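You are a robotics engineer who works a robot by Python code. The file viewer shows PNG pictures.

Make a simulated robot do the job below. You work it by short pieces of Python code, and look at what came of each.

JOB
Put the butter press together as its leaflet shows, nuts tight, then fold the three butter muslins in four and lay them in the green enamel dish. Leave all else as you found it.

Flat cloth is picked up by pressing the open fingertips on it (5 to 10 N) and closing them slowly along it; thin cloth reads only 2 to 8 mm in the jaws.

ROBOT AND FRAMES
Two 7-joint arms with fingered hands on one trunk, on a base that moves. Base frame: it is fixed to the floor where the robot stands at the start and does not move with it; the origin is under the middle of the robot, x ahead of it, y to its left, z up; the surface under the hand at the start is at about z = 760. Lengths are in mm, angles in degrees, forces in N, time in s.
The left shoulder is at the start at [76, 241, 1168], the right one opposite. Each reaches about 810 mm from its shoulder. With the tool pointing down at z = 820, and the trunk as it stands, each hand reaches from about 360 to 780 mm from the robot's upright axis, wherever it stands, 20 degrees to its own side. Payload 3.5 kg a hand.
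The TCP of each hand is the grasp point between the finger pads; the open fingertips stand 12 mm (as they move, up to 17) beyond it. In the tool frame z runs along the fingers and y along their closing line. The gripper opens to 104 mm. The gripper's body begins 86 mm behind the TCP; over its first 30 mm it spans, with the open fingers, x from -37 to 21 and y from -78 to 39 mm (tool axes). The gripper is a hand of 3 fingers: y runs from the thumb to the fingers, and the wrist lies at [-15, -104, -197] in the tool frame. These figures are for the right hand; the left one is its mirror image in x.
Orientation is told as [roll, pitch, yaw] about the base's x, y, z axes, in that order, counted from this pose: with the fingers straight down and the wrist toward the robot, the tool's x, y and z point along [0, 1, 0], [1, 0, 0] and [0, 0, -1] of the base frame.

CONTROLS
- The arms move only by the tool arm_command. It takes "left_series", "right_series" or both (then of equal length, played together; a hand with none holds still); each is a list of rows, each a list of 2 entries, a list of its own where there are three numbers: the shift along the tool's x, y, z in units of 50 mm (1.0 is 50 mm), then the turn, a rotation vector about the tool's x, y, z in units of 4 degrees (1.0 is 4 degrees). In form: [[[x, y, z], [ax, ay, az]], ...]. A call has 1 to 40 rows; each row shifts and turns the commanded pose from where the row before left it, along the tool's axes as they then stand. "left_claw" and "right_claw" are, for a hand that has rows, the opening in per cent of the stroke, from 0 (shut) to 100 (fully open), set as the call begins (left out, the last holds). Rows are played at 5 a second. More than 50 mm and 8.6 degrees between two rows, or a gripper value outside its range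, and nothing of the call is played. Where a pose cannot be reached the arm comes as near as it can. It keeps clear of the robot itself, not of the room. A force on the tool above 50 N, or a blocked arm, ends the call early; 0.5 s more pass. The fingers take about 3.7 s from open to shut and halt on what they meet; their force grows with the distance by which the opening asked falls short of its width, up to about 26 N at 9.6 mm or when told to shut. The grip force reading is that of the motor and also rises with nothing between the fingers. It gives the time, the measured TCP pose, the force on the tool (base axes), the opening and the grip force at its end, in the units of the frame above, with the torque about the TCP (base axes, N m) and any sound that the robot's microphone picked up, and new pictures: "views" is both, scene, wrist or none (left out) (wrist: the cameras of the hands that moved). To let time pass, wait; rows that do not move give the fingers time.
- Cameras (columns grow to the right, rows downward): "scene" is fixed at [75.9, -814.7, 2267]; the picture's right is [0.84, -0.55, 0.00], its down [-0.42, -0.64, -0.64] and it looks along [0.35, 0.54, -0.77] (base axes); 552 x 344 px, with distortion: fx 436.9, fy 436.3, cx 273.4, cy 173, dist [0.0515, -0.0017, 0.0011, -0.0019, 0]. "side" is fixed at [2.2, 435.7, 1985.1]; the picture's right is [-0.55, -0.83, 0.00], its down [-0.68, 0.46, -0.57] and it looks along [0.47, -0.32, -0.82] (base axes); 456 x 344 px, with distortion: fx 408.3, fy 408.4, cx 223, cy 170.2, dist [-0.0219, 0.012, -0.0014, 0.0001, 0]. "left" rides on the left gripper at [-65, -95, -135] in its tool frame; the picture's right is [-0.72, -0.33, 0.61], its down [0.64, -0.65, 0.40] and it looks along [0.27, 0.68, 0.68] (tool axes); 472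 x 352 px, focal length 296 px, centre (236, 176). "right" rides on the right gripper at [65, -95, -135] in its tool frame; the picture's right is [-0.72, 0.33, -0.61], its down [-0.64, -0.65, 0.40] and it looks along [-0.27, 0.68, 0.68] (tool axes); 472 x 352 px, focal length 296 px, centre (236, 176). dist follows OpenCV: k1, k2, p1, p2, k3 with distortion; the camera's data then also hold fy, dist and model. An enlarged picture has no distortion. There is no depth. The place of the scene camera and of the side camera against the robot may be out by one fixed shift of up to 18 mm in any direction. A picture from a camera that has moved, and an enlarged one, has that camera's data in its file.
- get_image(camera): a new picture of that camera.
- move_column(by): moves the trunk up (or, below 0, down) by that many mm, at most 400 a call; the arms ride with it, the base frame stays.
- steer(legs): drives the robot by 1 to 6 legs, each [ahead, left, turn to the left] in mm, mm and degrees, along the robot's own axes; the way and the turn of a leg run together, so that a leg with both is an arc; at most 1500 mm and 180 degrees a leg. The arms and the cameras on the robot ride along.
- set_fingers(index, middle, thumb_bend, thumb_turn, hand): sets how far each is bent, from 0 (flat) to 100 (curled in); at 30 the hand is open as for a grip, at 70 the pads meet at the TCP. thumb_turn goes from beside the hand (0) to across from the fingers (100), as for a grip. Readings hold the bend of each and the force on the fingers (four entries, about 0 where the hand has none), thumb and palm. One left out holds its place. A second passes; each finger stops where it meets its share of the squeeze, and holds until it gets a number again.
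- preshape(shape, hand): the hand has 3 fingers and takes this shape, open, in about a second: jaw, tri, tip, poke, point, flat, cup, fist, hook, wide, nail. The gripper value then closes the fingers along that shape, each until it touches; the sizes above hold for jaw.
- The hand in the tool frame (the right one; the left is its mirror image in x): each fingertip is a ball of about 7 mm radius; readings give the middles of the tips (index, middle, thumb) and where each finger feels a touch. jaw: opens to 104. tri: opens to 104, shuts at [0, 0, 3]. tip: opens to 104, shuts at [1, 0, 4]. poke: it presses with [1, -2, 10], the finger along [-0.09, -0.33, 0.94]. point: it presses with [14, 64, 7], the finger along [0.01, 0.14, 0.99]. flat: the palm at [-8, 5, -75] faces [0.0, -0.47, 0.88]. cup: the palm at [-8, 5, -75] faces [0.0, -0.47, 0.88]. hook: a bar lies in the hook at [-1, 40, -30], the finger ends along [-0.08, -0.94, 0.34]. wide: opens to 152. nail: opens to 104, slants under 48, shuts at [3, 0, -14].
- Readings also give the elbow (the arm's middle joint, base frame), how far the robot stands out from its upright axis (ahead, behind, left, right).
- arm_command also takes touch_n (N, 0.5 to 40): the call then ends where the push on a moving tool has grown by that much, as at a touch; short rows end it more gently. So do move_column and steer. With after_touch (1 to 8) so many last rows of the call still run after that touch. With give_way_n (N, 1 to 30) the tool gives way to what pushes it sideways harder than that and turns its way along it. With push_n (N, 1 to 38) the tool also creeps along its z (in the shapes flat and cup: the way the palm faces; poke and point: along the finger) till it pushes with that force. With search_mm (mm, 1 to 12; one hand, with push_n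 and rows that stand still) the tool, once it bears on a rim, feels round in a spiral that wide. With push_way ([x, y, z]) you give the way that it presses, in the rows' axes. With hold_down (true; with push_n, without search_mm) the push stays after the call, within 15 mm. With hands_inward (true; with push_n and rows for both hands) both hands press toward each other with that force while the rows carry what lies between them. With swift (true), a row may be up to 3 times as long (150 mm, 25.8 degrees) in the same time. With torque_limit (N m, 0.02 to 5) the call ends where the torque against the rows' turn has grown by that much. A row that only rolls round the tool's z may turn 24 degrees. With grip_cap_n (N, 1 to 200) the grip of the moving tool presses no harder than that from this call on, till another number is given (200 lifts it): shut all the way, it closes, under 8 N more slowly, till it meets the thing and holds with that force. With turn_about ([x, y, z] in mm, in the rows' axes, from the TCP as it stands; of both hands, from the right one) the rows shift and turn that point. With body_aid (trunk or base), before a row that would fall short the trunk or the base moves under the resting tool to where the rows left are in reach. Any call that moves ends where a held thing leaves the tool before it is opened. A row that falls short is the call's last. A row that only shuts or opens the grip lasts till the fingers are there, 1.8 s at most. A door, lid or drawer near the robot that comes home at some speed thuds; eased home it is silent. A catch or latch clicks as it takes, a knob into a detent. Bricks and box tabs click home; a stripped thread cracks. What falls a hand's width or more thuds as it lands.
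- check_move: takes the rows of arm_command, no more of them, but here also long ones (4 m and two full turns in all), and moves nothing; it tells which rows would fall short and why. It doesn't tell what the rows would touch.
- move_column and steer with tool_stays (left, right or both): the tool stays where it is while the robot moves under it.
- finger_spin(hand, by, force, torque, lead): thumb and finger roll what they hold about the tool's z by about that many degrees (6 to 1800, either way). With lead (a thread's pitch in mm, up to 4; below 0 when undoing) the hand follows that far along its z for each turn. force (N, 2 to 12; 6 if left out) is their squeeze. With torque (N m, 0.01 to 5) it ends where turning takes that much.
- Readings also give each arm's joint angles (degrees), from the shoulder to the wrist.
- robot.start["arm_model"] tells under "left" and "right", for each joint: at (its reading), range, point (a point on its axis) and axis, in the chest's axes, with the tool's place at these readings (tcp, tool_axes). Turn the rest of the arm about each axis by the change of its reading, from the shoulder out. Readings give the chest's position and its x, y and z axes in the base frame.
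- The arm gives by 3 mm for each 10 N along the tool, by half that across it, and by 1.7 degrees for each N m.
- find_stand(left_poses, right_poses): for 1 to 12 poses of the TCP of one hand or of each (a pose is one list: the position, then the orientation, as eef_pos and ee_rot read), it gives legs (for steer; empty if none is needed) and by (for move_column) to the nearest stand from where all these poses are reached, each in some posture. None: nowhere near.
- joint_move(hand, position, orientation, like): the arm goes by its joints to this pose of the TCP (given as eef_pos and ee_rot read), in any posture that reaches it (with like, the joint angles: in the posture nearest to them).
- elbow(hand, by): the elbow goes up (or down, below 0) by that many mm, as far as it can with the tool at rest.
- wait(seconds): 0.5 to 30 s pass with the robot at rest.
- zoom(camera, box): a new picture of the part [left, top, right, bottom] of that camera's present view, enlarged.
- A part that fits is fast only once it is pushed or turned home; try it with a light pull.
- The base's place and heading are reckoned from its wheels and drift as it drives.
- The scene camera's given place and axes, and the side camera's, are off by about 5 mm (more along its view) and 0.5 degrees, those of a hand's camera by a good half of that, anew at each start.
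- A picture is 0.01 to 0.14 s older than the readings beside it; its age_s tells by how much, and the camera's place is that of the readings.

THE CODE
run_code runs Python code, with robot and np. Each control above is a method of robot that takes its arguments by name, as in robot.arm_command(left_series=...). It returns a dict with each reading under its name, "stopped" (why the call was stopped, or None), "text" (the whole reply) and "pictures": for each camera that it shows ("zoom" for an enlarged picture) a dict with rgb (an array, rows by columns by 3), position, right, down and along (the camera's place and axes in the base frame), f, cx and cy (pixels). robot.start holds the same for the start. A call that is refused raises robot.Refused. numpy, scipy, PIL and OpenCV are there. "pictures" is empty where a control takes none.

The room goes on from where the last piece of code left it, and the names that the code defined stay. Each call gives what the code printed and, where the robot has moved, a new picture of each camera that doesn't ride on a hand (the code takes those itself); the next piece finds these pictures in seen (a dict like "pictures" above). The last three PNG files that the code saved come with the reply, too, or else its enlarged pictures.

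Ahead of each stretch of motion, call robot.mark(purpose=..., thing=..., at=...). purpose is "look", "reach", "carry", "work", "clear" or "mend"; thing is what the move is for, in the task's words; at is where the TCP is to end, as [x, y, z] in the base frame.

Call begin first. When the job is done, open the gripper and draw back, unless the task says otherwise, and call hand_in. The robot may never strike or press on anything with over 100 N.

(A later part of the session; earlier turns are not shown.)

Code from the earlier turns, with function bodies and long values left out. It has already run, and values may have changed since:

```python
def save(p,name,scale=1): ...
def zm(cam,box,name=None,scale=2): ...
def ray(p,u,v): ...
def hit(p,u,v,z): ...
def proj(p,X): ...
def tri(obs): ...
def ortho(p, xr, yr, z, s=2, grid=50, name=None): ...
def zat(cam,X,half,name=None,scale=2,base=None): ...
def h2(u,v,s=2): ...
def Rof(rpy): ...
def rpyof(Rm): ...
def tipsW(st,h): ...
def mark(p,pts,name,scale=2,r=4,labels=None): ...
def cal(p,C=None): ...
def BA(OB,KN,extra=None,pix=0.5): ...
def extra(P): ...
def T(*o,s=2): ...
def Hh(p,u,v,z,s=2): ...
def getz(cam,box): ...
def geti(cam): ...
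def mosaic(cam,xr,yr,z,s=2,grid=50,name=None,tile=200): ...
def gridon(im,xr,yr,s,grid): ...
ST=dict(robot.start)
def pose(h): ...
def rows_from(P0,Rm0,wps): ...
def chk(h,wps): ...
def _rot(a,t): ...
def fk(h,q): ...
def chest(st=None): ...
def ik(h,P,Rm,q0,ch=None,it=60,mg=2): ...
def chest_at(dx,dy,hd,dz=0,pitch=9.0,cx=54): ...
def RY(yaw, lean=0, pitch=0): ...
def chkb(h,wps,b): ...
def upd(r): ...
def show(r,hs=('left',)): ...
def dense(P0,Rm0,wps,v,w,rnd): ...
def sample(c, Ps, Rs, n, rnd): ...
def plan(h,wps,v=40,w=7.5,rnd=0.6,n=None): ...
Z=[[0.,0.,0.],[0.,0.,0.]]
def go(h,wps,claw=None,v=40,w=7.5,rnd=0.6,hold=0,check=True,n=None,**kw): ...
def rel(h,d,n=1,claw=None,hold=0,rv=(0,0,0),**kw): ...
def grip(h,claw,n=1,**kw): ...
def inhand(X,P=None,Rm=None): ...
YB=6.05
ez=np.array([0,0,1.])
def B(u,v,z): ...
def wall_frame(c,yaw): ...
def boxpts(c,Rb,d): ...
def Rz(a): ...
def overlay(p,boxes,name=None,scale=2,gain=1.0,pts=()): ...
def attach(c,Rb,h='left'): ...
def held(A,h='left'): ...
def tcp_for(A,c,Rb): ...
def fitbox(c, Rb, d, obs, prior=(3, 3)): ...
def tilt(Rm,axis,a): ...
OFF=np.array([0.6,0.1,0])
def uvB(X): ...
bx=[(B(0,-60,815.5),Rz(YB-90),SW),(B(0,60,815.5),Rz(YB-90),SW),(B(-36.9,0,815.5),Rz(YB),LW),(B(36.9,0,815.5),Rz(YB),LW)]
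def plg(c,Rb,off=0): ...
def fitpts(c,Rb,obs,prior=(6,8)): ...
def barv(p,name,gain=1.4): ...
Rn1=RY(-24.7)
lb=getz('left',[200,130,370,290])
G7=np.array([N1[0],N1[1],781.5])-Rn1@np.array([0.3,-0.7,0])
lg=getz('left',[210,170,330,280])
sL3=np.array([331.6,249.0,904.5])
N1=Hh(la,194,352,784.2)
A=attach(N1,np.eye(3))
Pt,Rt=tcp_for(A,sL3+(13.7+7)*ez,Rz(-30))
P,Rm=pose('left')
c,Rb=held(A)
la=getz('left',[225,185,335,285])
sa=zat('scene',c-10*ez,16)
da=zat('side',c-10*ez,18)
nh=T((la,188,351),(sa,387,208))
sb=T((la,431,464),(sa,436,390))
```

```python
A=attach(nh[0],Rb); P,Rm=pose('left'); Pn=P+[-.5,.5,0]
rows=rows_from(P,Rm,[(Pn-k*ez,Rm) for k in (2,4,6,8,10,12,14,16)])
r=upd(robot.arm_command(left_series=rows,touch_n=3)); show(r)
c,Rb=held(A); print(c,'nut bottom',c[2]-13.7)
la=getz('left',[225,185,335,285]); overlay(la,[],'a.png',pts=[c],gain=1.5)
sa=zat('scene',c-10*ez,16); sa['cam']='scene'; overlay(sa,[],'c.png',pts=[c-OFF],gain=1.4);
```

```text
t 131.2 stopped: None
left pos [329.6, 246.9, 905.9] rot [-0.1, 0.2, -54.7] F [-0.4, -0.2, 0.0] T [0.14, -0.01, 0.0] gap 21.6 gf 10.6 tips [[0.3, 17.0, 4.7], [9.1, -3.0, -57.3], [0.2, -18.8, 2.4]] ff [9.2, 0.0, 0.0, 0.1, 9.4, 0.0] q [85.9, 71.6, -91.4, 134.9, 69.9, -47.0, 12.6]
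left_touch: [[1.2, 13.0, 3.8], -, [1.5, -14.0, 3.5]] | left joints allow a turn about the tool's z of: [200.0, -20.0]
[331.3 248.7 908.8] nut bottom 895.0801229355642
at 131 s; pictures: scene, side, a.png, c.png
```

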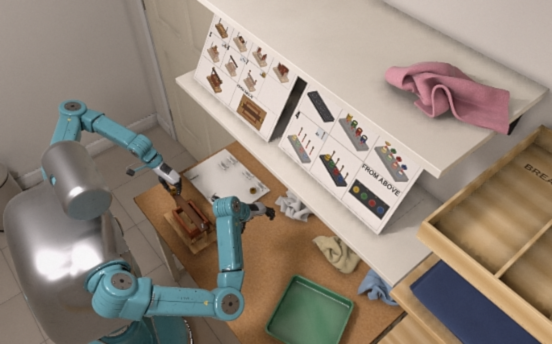

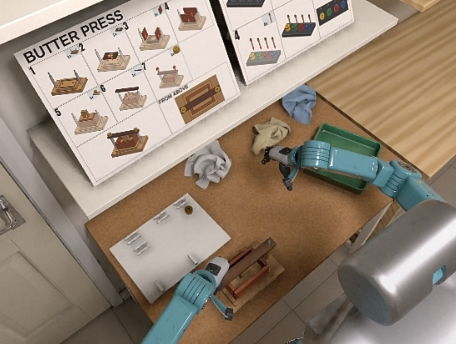

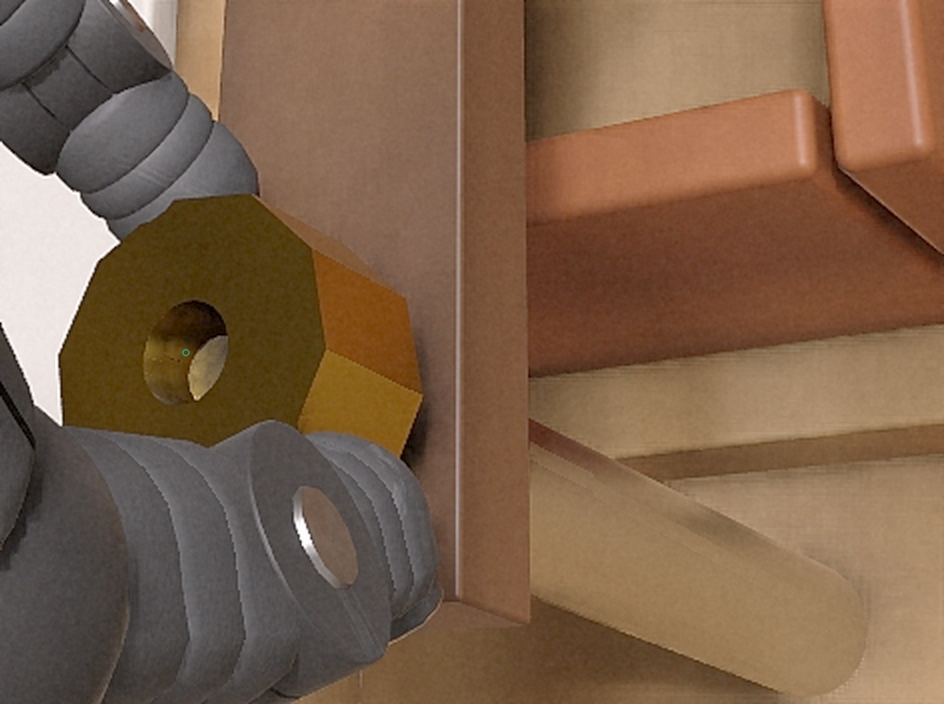

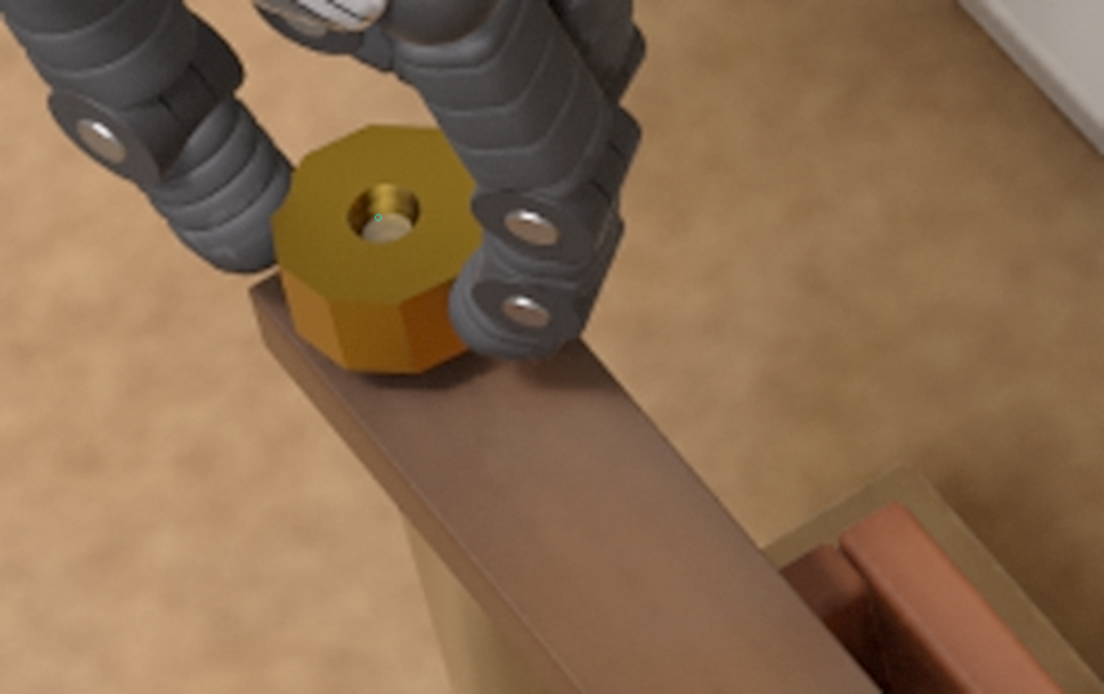

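```python
P,Rm=pose('left')
rows=rows_from(P,Rm,[(P-k*ez,Rm) for k in (1,2,3,4,5,6,7,8)])
r=upd(robot.arm_command(left_series=rows,touch_n=3)); show(r)
c,Rb=held(A); print(c,'nut bottom',c[2]-13.7)
la=getz('left',[225,185,335,285]); overlay(la,[],'a.png',pts=[c],gain=1.5)
sa=zat('scene',c-10*ez,16); sa['cam']='scene'; overlay(sa,[],'c.png',pts=[c-OFF],gain=1.4);
```

```text
t 132.7 stopped: stopped in row 5 (left hand): the force on the tool changed by as much as was asked; the commanded pose now lies on the row's line, as far along as the tool got
left pos [329.4, 247.2, 904.1] rot [0.0, 0.1, -54.7] F [-0.4, -0.5, 0.7] T [0.08, -0.07, 0.01] gap 21.6 gf 10.2 tips [[0.3, 17.0, 4.7], [9.1, -3.0, -57.3], [0.2, -18.8, 2.4]] ff [9.4, 0.0, 0.0, 0.0, 9.6, 0.0] q [85.6, 71.7, -91.4, 134.9, 69.5, -46.8, 12.6]
left_touch: [[1.1, 13.0, 4.4], -, [2.0, -14.5, 3.3]] | left joints allow a turn about the tool's z of: [200.0, -30.0] | stopped in row 5 (left hand): the force on the tool changed by as much as was asked; the commanded pose now lies on the row's line, as far along as the tool got
[331.1 249.  907. ] nut bottom 893.2836308241796
at 133 s; pictures: scene, side, a.png, c.png
```

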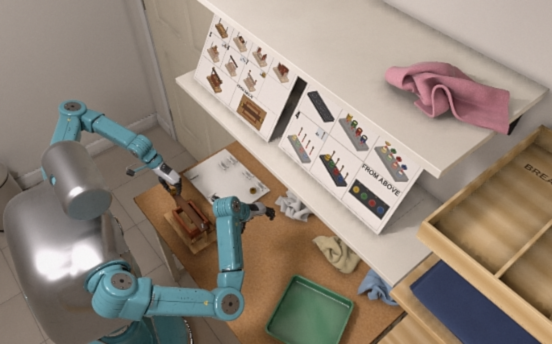

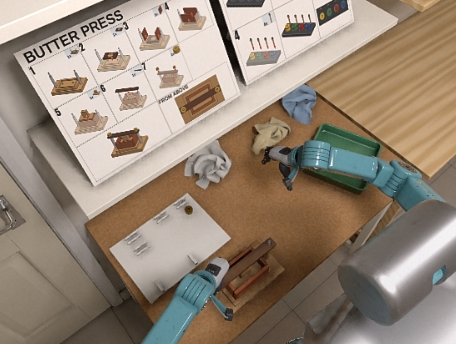

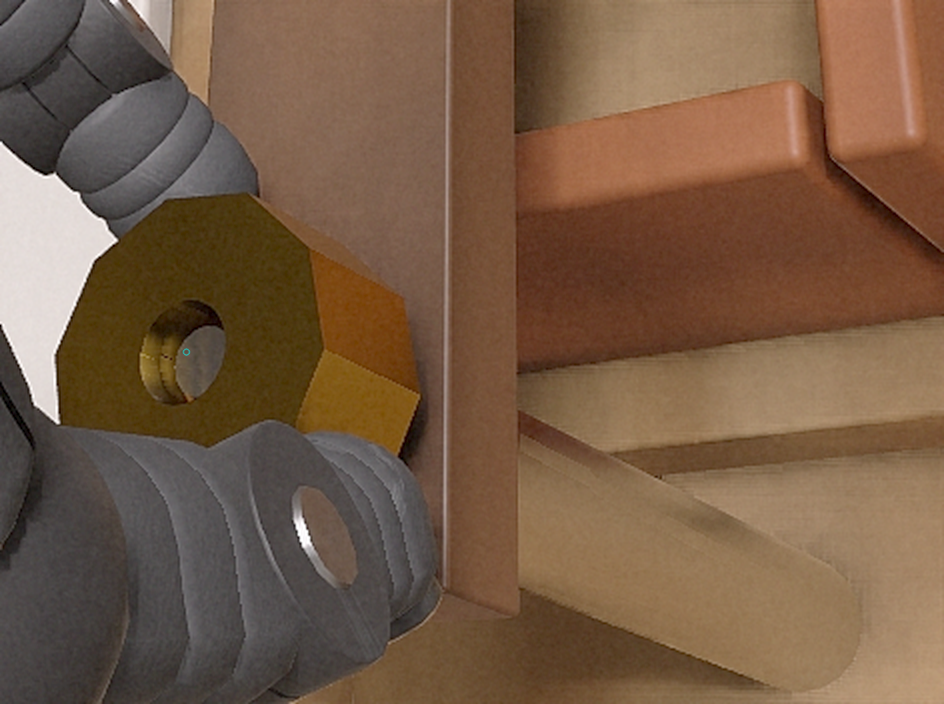

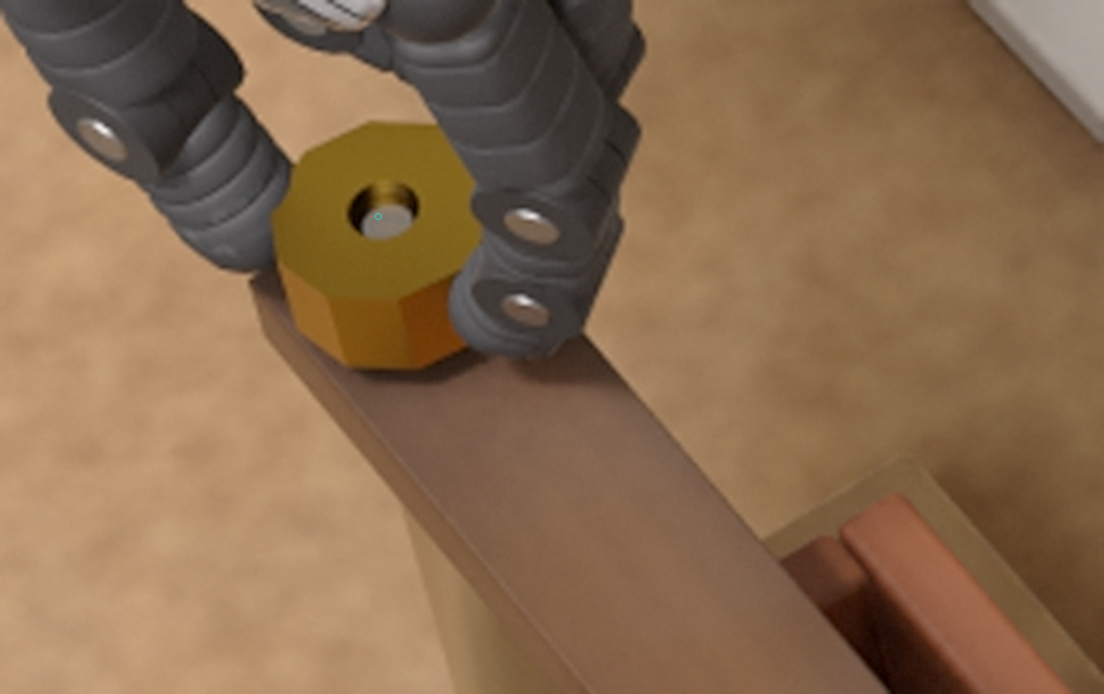

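```python
P,Rm=pose('left')
robot.mark(purpose='work',thing='first nut of the butter press',at=(P-5*ez).tolist())
r=upd(robot.finger_spin(hand='left',by=720,force=6,torque=0.15,lead=1.25)); show(r)
la=getz('left',[225,185,335,285]); overlay(la,[],'a.png',gain=1.5)
sa=zat('scene',c-10*ez,16); sa['cam']='scene'; overlay(sa,[],'c.png',pts=[c-OFF],gain=1.4);
```

```text
t 176.4 stopped: None
left pos [329.7, 247.1, 901.2] rot [0.0, 0.2, -54.7] F [-0.7, -0.7, -0.3] T [0.09, -0.12, 0.04] gap 31.3 gf 0.0 tips [[-1.2, 21.3, 3.5], [9.7, -3.4, -51.3], [0.5, -22.9, 2.8]] ff [0.0, 0.1, 0.0, 0.1, 0.0, 0.0] q [85.2, 71.6, -91.6, 134.7, 69.0, -46.5, 12.7]
fingers rolled: 720.0 | strokes: 22
at 176 s; pictures: scene, side, a.png, c.png
```

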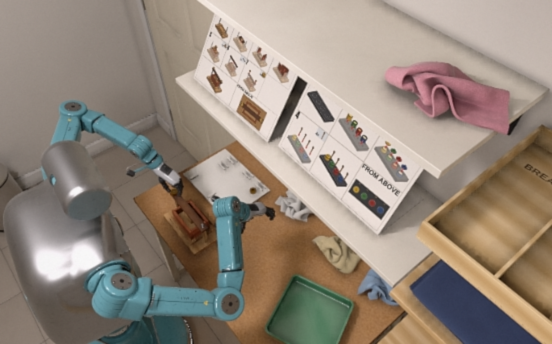

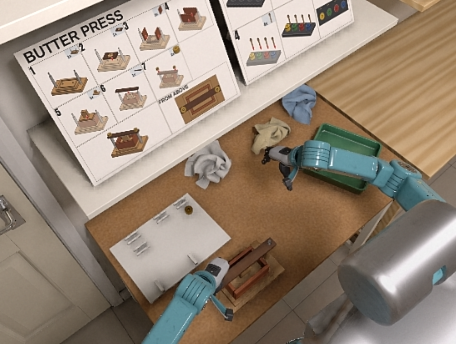

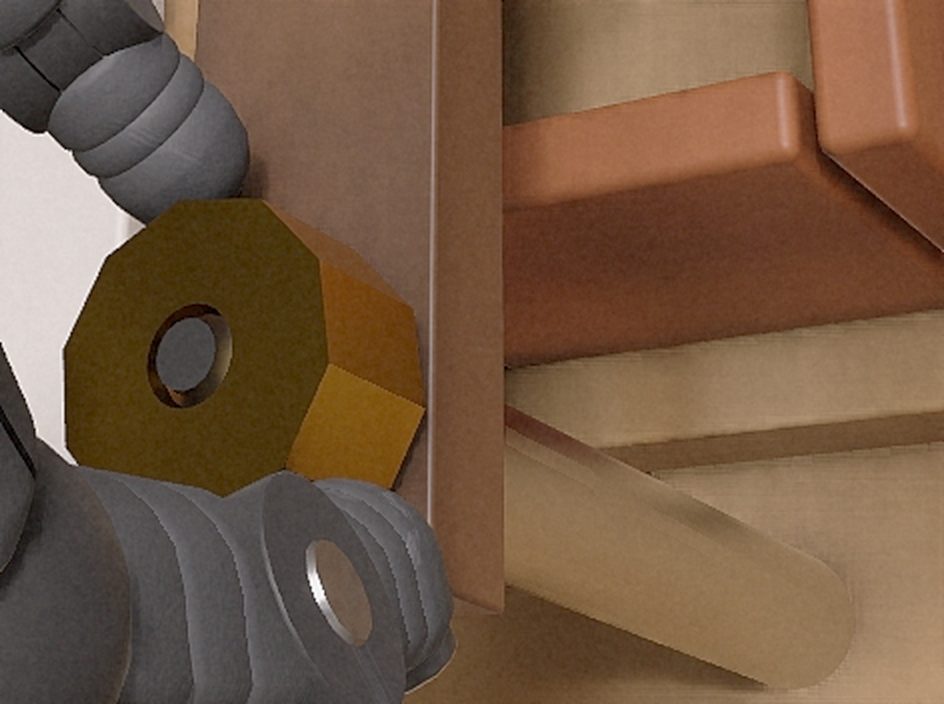

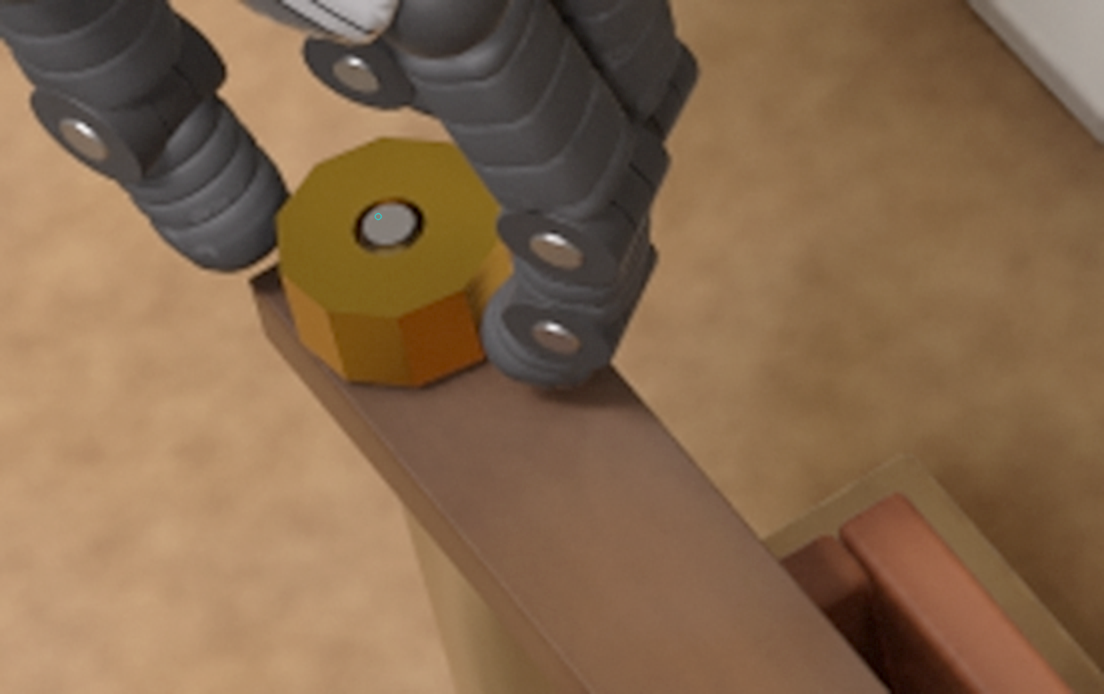

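```python
print(T((la,190,356),(sa,389,225)))
r=upd(robot.finger_spin(hand='left',by=720,force=8,torque=0.3,lead=0.7)); show(r)
la=getz('left',[225,185,335,285]); overlay(la,[],'a.png',gain=1.5)
sa=zat('scene',c-10*ez,16); sa['cam']='scene'; overlay(sa,[],'c.png',pts=[c-OFF],gain=1.4)
sb_=zat('scene',B(0,0,840),46); sb_['cam']='scene'; overlay(sb_,[(B(0,0,771.7),Rz(YB),(128,229,23))]+bx,'b.png',gain=1.3);
```

```text
(array([331.6, 249.4, 903.7]), array([0.2, 0.2]))
t 213.1 stopped: None
left pos [329.5, 247.1, 900.2] rot [-0.1, 0.0, -54.4] F [-0.2, -0.3, -0.2] T [0.04, -0.05, 0.02] gap 33.5 gf 0.1 tips [[-2.7, 22.5, 3.1], [8.4, -2.7, -50.9], [1.9, -24.8, 3.2]] ff [0.1, 0.0, 0.0, 0.0, 0.0, 0.0] q [84.9, 71.6, -91.6, 134.8, 68.4, -46.3, 13.3]
left_mean force: [-0.55, -0.46, 0.29] | right_mean force: [-0.81, 0.15, -0.73] | fingers rolled: 730.0 | strokes: 17
at 213 s; pictures: scene, side, a.png, c.png, b.png
```

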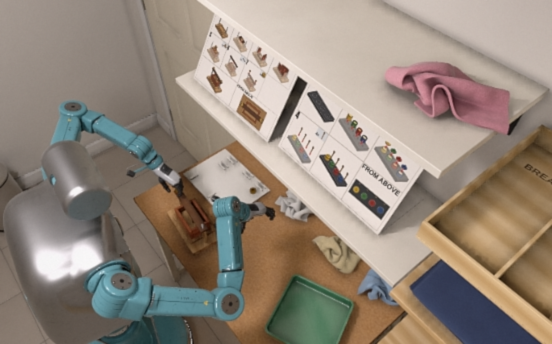

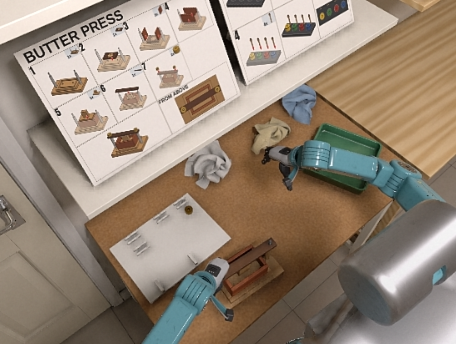

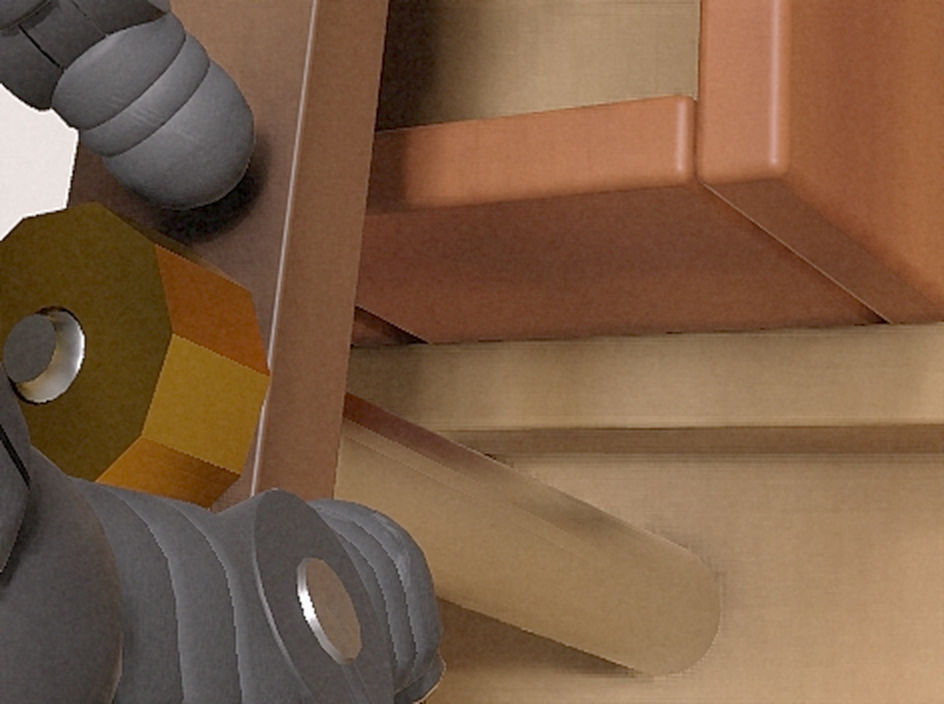

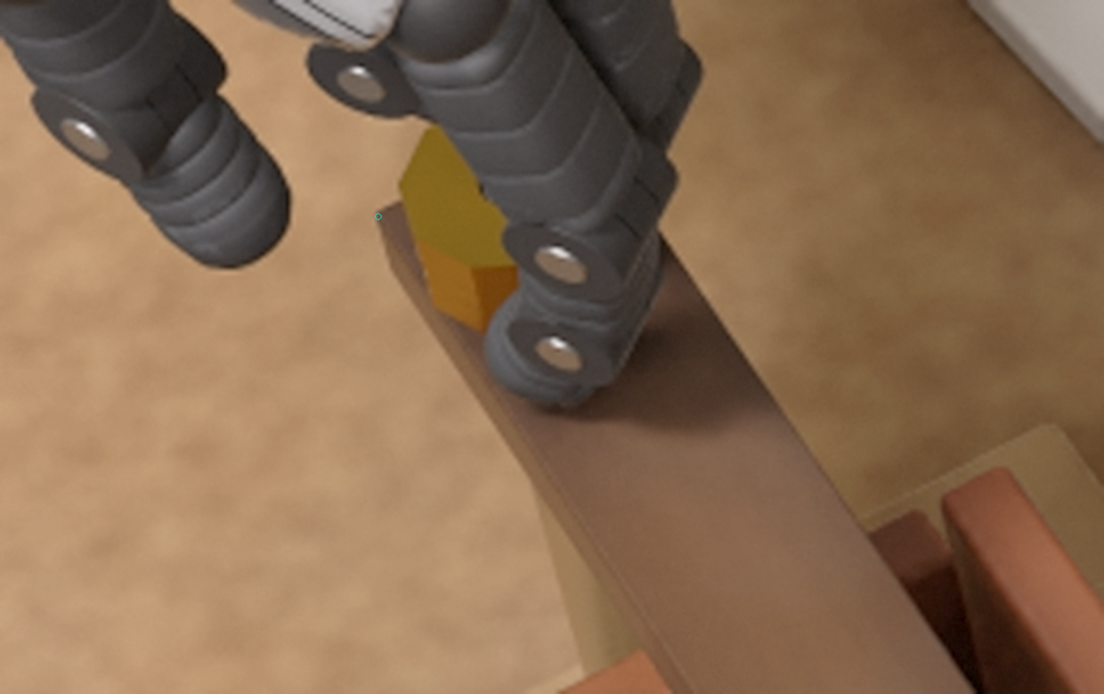

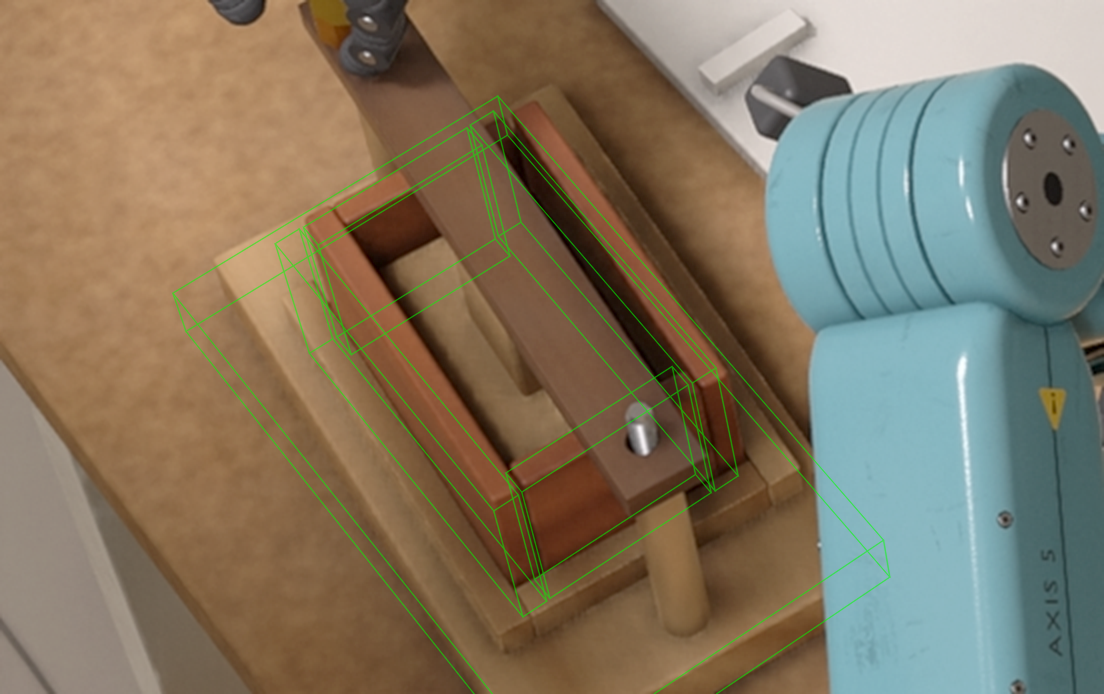

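```python
da=zat('side',B(0,-40,840),40); da['cam']='side'; save(da,'a.png',2)
la2=getz('left',[190,190,300,280]); overlay(la2,[],'b.png',gain=1.4)
sa=zat('scene',B(0,-70,830),30); sa['cam']='scene'; overlay(sa,[],'c.png',gain=1.3);
```

```text
at 213 s; pictures: a.png, b.png, c.png
```

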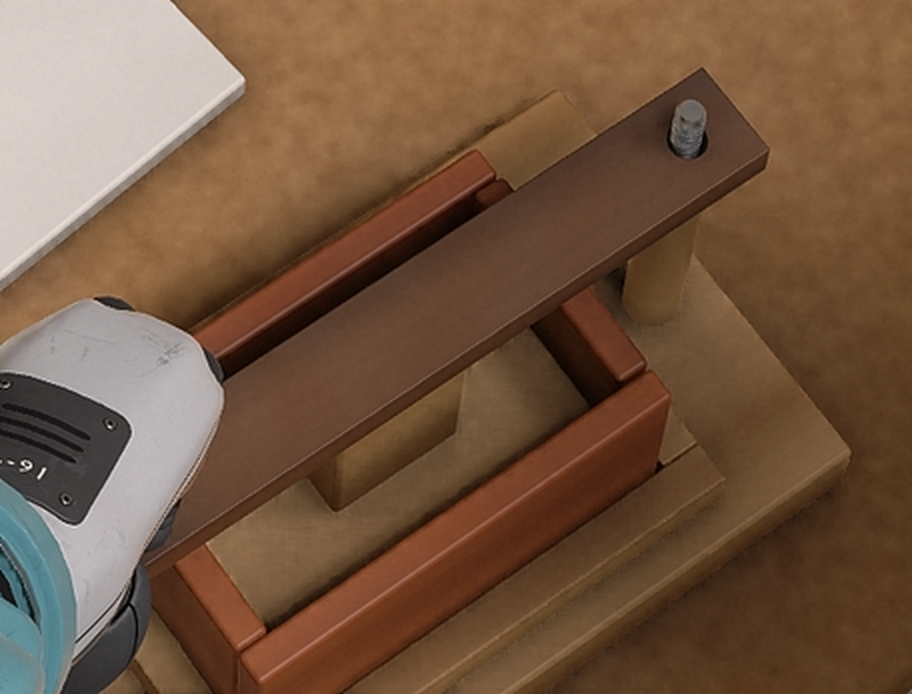

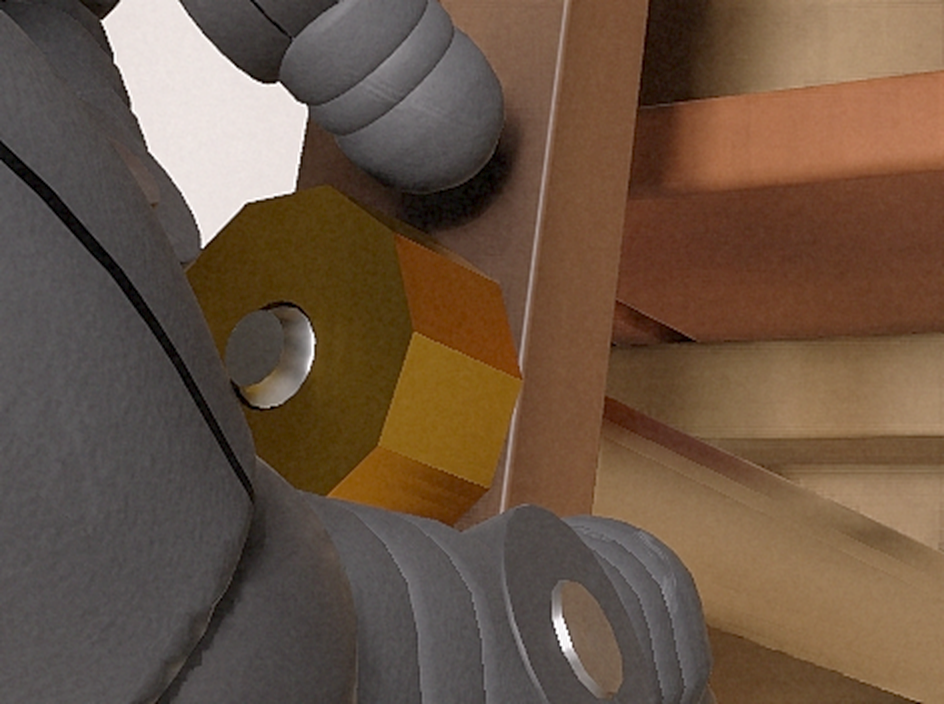

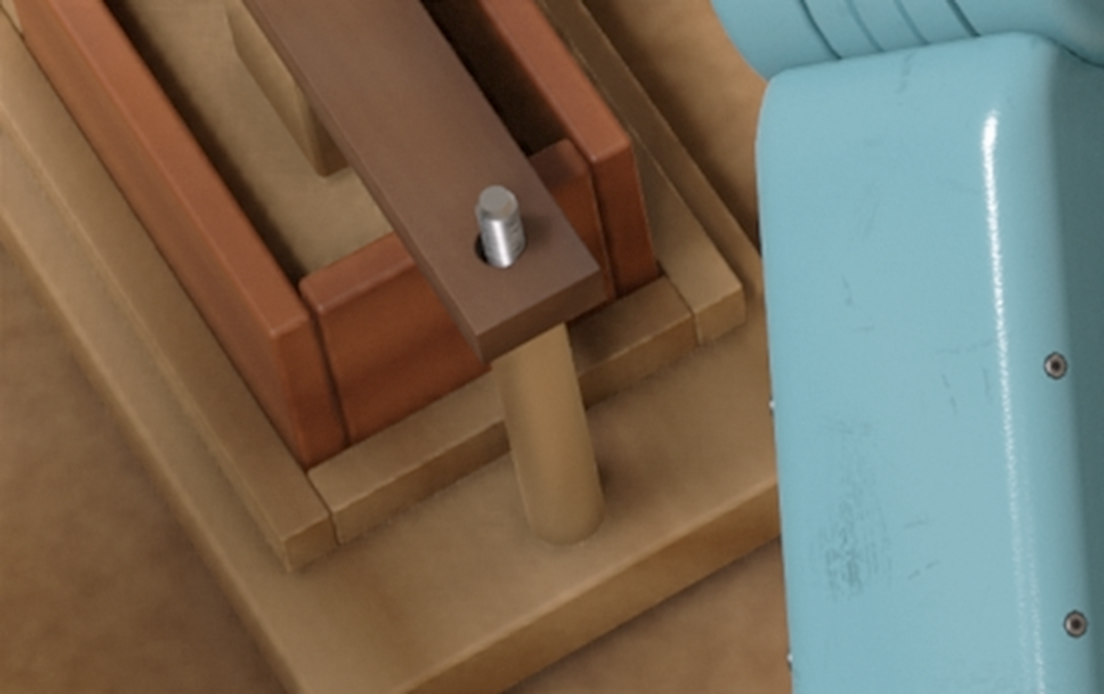

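```python
sR=T((da,690,110),(sa,497,200))[0]+OFF; sL=Hh(la2,253,347,904.5); nL=Hh(la2,272,355,902.3); print(sR,sL,nL,np.linalg.norm(sR-sL))
print('corner',Hh(da,850,453,783),Hh(da,559,90,783))
YB=np.degrees(np.arctan2(sR[0]-sL[0],sL[1]-sR[1])); CB=(sR+sL)/2*[1,1,0]-OFF; ub=np.array([np.cos(np.radians(YB)),np.sin(np.radians(YB)),0]); vb=np.array([-ub[1],ub[0],0]); print(YB,CB)
spot=B(-45,-100,783)+OFF; print(spot)
for yw in (45,60,75,90):
    Rr=RY(yw); Pr=spot-Rr@np.array([14,64,7.])
    print(yw,Pr,chk('right',[(Pr+[30,-30,150],Rr),(Pr+30*ez,Rr),(Pr,Rr)]).split('\n')[0])
```

```text
[351.7  55.1 904.7] [347.6 248.6 904.5] [347.5 248.7 902.3] 193.59605490512502
corner [286.6  36.4 783. ] [415.   38.3 783. ]
1.1989327800261218 [349.  151.8   0. ]
[306.7  50.9 783. ]
45 [271.4  -4.2 790. ] right hand would fall short: row 1 (row 1: joint 4 at its end (1 is at the shoulder); short by 5.0 mm and 1.0 degrees; another posture of the arm reaches the last pose; with body_aid the robot looks for a place from which the rows are in reach)
60 [286.9 -11.5 790. ] every row is in reach
75 [303.7 -14.5 790. ] every row is in reach
90 [320.7 -13.1 790. ] every row is in reach
at 213 s; pictures: scene, side
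```

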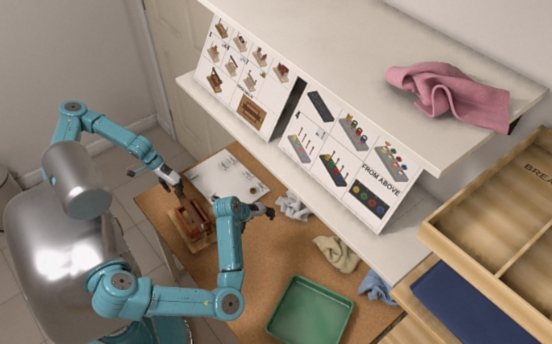

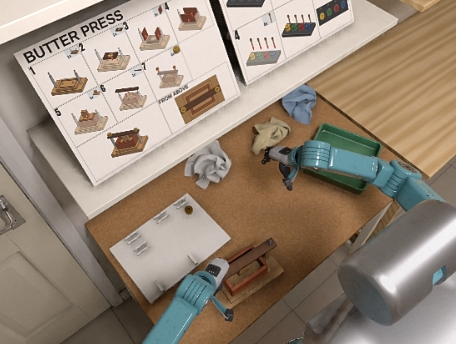

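```python
def vang(p,pts,cen,z): 
    a=[np.degrees(np.arctan2(*(Hh(p,u,v,z)-cen)[[1,0]]))%36 for u,v in pts]; return np.round(a,1)
print(vang(la2,[(396,236),(414,333),(380,447),(327,184),(246,203)],nL,902.3))
Rr=RY(80,0,3); Pr=spot-Rr@np.array([14,64,7.])
robot.mark(purpose='reach',thing='base of the butter press (to steady it)',at=Pr.tolist())
r=upd(robot.preshape(shape='point',hand='right'))
r=go('right',[(Pr+[45,-45,90],RY(65)),(Pr+[0,-4,35],Rr),(Pr+12*ez,Rr)],v=[40,30,14])
print(tipsW(ST,'right'),spot)
sa=zat('scene',B(0,-90,830),40); sa['cam']='scene'; overlay(sa,[],'c.png',gain=1.3,pts=[spot-OFF])
da=zat('side',B(0,-90,830),40); da['cam']='side'; overlay(da,[],'b.png',gain=1.3,pts=[spot-OFF]);
```

```text
[4.8 6.2 6.5 7.6 7.1]
t 218.3 stopped: None
right pos [309.1, -15.1, 798.4] rot [-0.1, -2.7, 79.9] F [0.1, 0.3, 0.6] T [-0.1, -0.01, 0.02] gap 95.9 gf 0.1 tips [[13.3, 62.2, 0.6], [-10.5, -6.3, -57.0], [17.0, 31.8, -27.1]] ff [0.1, 0.0, 0.0, 0.0, 0.0, 0.1] q [41.9, 43.0, -60.3, 119.7, 61.7, -58.1, -19.2]
right joints allow a turn about the tool's z of: [120.0, -190.0]
[[306.9  48.4 800.7]
 [317.8 -25.8 855.1]
 [297.7  17.9 826.9]] [306.7  50.9 783. ]
at 218 s; pictures: scene, side, c.png, b.png
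```

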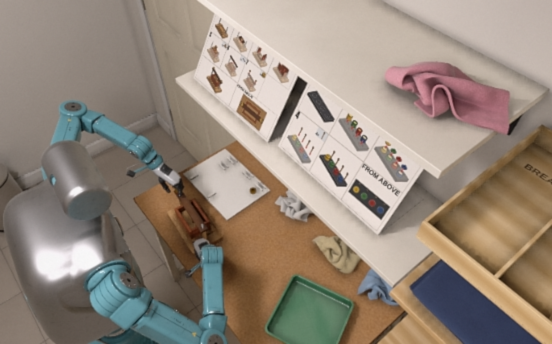

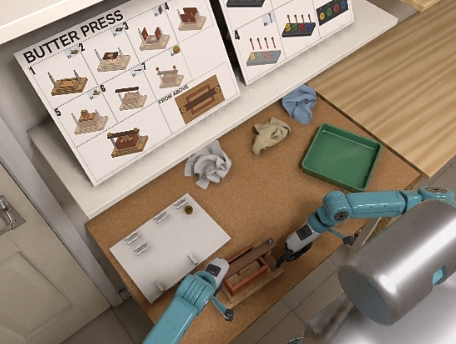

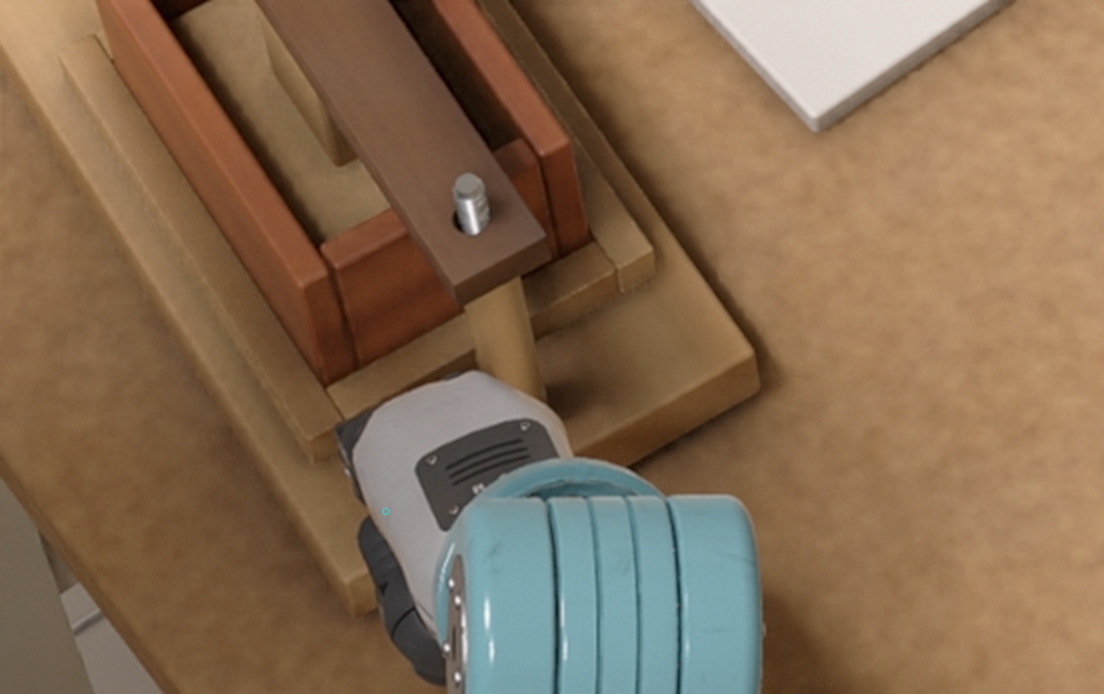

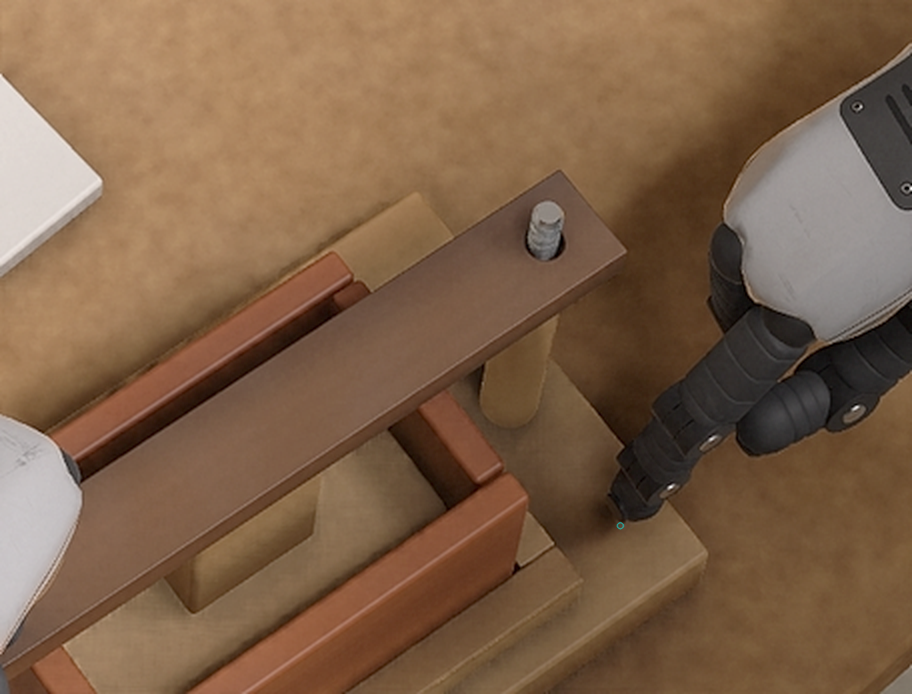

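```python
robot.mark(purpose='work',thing='base of the butter press (steady it)',at=[309,-11,787])
r=rel('right',[0,4,-13],n=4,touch_n=4)
P,Rm=pose('right')
r=upd(robot.arm_command(right_series=[Z]*6,push_n=16,push_way=[float(x) for x in Rm.T@(-ez)],hold_down=True)); show(r,('right',)); print(tipsW(ST,'right'))
R8=RY(-47.6); G8=np.array([nL[0],nL[1],900.6])-R8@np.array([0.5,-0.8,0])
robot.mark(purpose='mend',thing='first nut of the butter press',at=G8.tolist())
P,Rm=pose('left')
r=go('left',[(G8+0.5*ez,R8),(G8,R8)],claw=40,v=6,w=3,rnd=.4)
la2=getz('left',[225,185,335,285]); overlay(la2,[],'a.png',gain=1.4,pts=[nL]); print(ST['right_ft_force'])
```

```text
t 219.5 stopped: None
right pos [309.5, -10.6, 786.5] rot [-0.1, -2.9, 79.8] F [0.4, 0.0, 0.8] T [0.1, 0.04, 0.04] gap 95.9 gf 0.1 tips [[13.3, 62.2, 0.6], [-10.5, -6.3, -57.0], [17.0, 31.8, -27.1]] ff [1.5, 0.0, 0.0, 0.1, 0.0, 0.1] q [41.0, 41.9, -61.0, 117.8, 60.6, -56.8, -20.1]
right_touch: [[12.1, 62.2, 5.5], -, -] | right joints allow a turn about the tool's z of: [120.0, -190.0]
t 221.2 stopped: None
right pos [310.7, -9.5, 782.2] rot [0.0, -5.2, 79.8] F [0.3, -5.1, 15.3] T [1.0, 0.15, 0.15] gap 0.0 gf 0.1 tips [[14.1, 64.2, -0.1], [-10.5, -6.3, -57.0], [17.0, 31.8, -27.1]] ff [15.4, 0.0, 0.0, 0.0, 0.1, 0.1] q [39.8, 42.4, -60.7, 116.6, 62.3, -53.6, -22.9]
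left_mean force: [-0.2, 0.01, -0.19] | right_mean force: [0.35, -4.2, 11.86] | right_still pressing with: 16 | right_touch: [[16.2, 66.4, 4.0], -, -] | right joints allow a turn about the tool's z of: [130.0, -190.0]
[[308.1  55.9 788.1]
 [319.  -22.6 838.4]
 [299.1  22.3 812.1]]
t 222.7 stopped: None
left pos [347.8, 247.6, 900.6] rot [0.0, 0.1, -47.7] F [-0.3, -1.0, -0.2] T [0.14, -0.05, 0.03] gap 40.3 gf 0.0 tips [[0.1, 28.1, 3.8], [9.4, -2.9, -47.6], [-0.8, -27.6, 3.3]] ff [0.0, 0.0, 0.0, 0.0, 0.0, 0.0] q [84.2, 69.6, -90.3, 133.1, 63.3, -48.3, 22.3]
right_still pressing with: 16 | right_touch: [[15.6, 66.6, 4.2], -, -] | left joints allow a turn about the tool's z of: [200.0, -130.0]
[0.0, -3.3, 14.9]
at 223 s; pictures: scene, side, a.png
```

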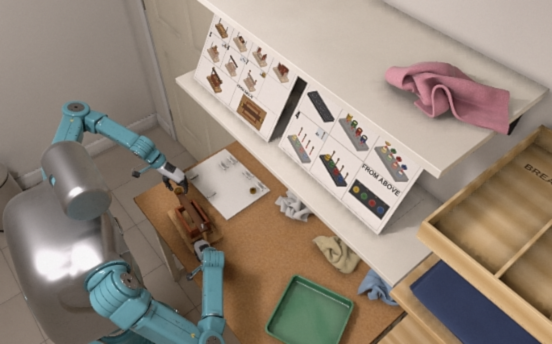

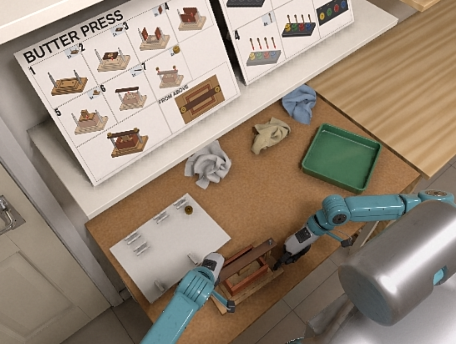

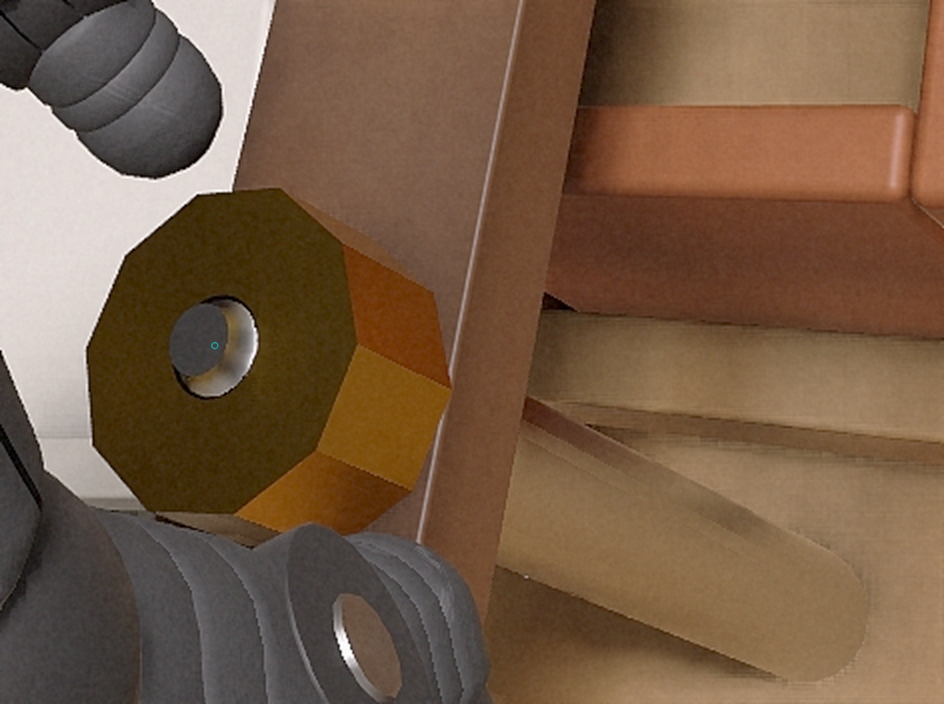

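```python
robot.mark(purpose='work',thing='first nut of the butter press',at=G8.tolist())
r=grip('left',0,n=3,grip_cap_n=200)
rows=[[[0,0,0],[0,0,0.5]]]*14+[Z]*2
r=upd(robot.arm_command(left_series=rows,torque_limit=0.45,turn_about=[0.5,-0.8,0])); show(r)
la3=getz('left',[225,185,335,285]); overlay(la3,[],'a.png',gain=1.4,pts=[nL]); print(ST['right_ft_force'])
```

```text
t 224.6 stopped: None
left pos [347.5, 247.7, 900.6] rot [0.0, 0.0, -47.7] F [-1.6, -1.5, -0.1] T [0.0, -0.08, 0.07] gap 19.8 gf 11.5 tips [[-0.8, 15.6, 4.6], [8.3, -2.8, -55.3], [-1.7, -20.7, 3.0]] ff [14.1, 0.0, 0.0, 0.1, 14.2, 0.0] q [84.2, 69.6, -90.4, 133.2, 63.2, -48.2, 22.3]
left_mean force: [-0.74, -1.43, -0.13] | left_touch: [[-0.3, 13.1, 4.7], -, [0.7, -15.2, 2.6]] | right_mean force: [0.01, -2.21, 15.39] | right_still pressing with: 16 | right_touch: [[16.4, 66.4, 4.0], -, -] | left joints allow a turn about the tool's z of: [200.0, -130.0]
t 227.9 stopped: None
left pos [346.2, 248.0, 900.8] rot [0.1, 0.0, -75.3] F [-3.0, -2.0, 0.1] T [0.03, 0.0, 0.16] gap 18.4 gf 25.9 tips [[-0.3, 15.8, 4.2], [9.1, -1.4, -58.3], [-4.4, -18.2, 3.0]] ff [23.9, 0.1, 0.1, 0.1, 24.8, 0.1] q [85.3, 67.1, -89.3, 122.4, 94.6, -48.5, -26.1]
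left_mean force: [-3.07, -1.99, 0.04] | left_touch: [[-0.5, 12.3, 3.0], -, [-1.1, -14.1, 3.3]] | right_mean force: [0.33, -0.99, 15.8] | right_still pressing with: 16 | right_touch: [[15.7, 66.0, 5.3], -, -] | left joints allow a turn about the tool's z of: [180.0, -150.0]
[0.5, -0.8, 15.8]
at 228 s; pictures: scene, side, a.png
```

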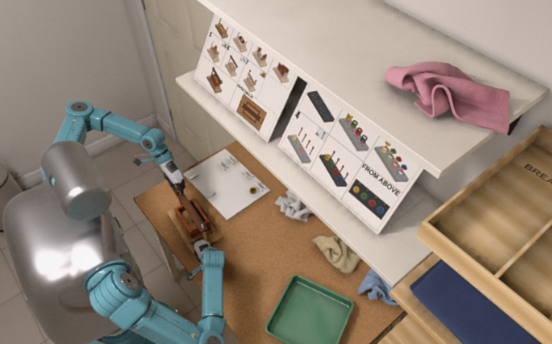

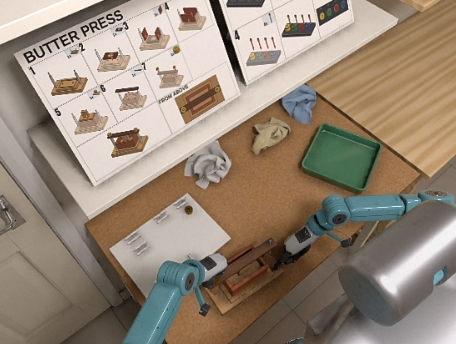

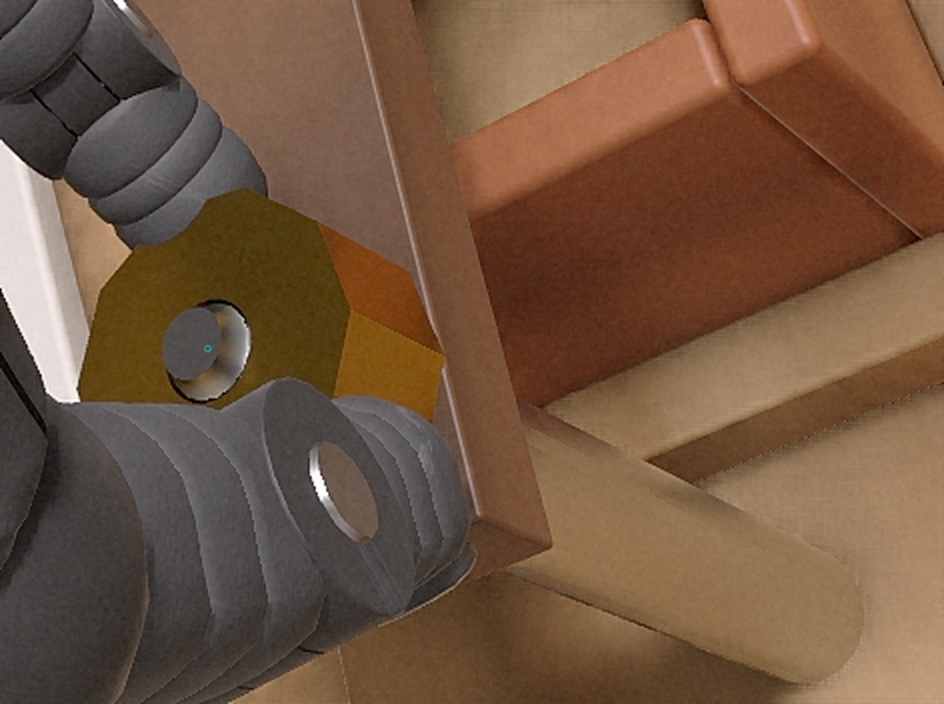

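```python
print(vang(la2,[(343,245),(359,345),(318,451),(282,188),(198,194),(86,349)],Hh(la2,215,347,902.3),902.3))
print(vang(la3,[(319,223),(351,310),(247,188),(100,288),(78,385)],Hh(la3,208,350,902.3),902.3))
```

```text
[6.1 6.4 6.9 5.9 6.5 6.5]
[26.5 27.4 26.6 27.4 26.9]
at 228 s; pictures: none, as the robot has not moved
```

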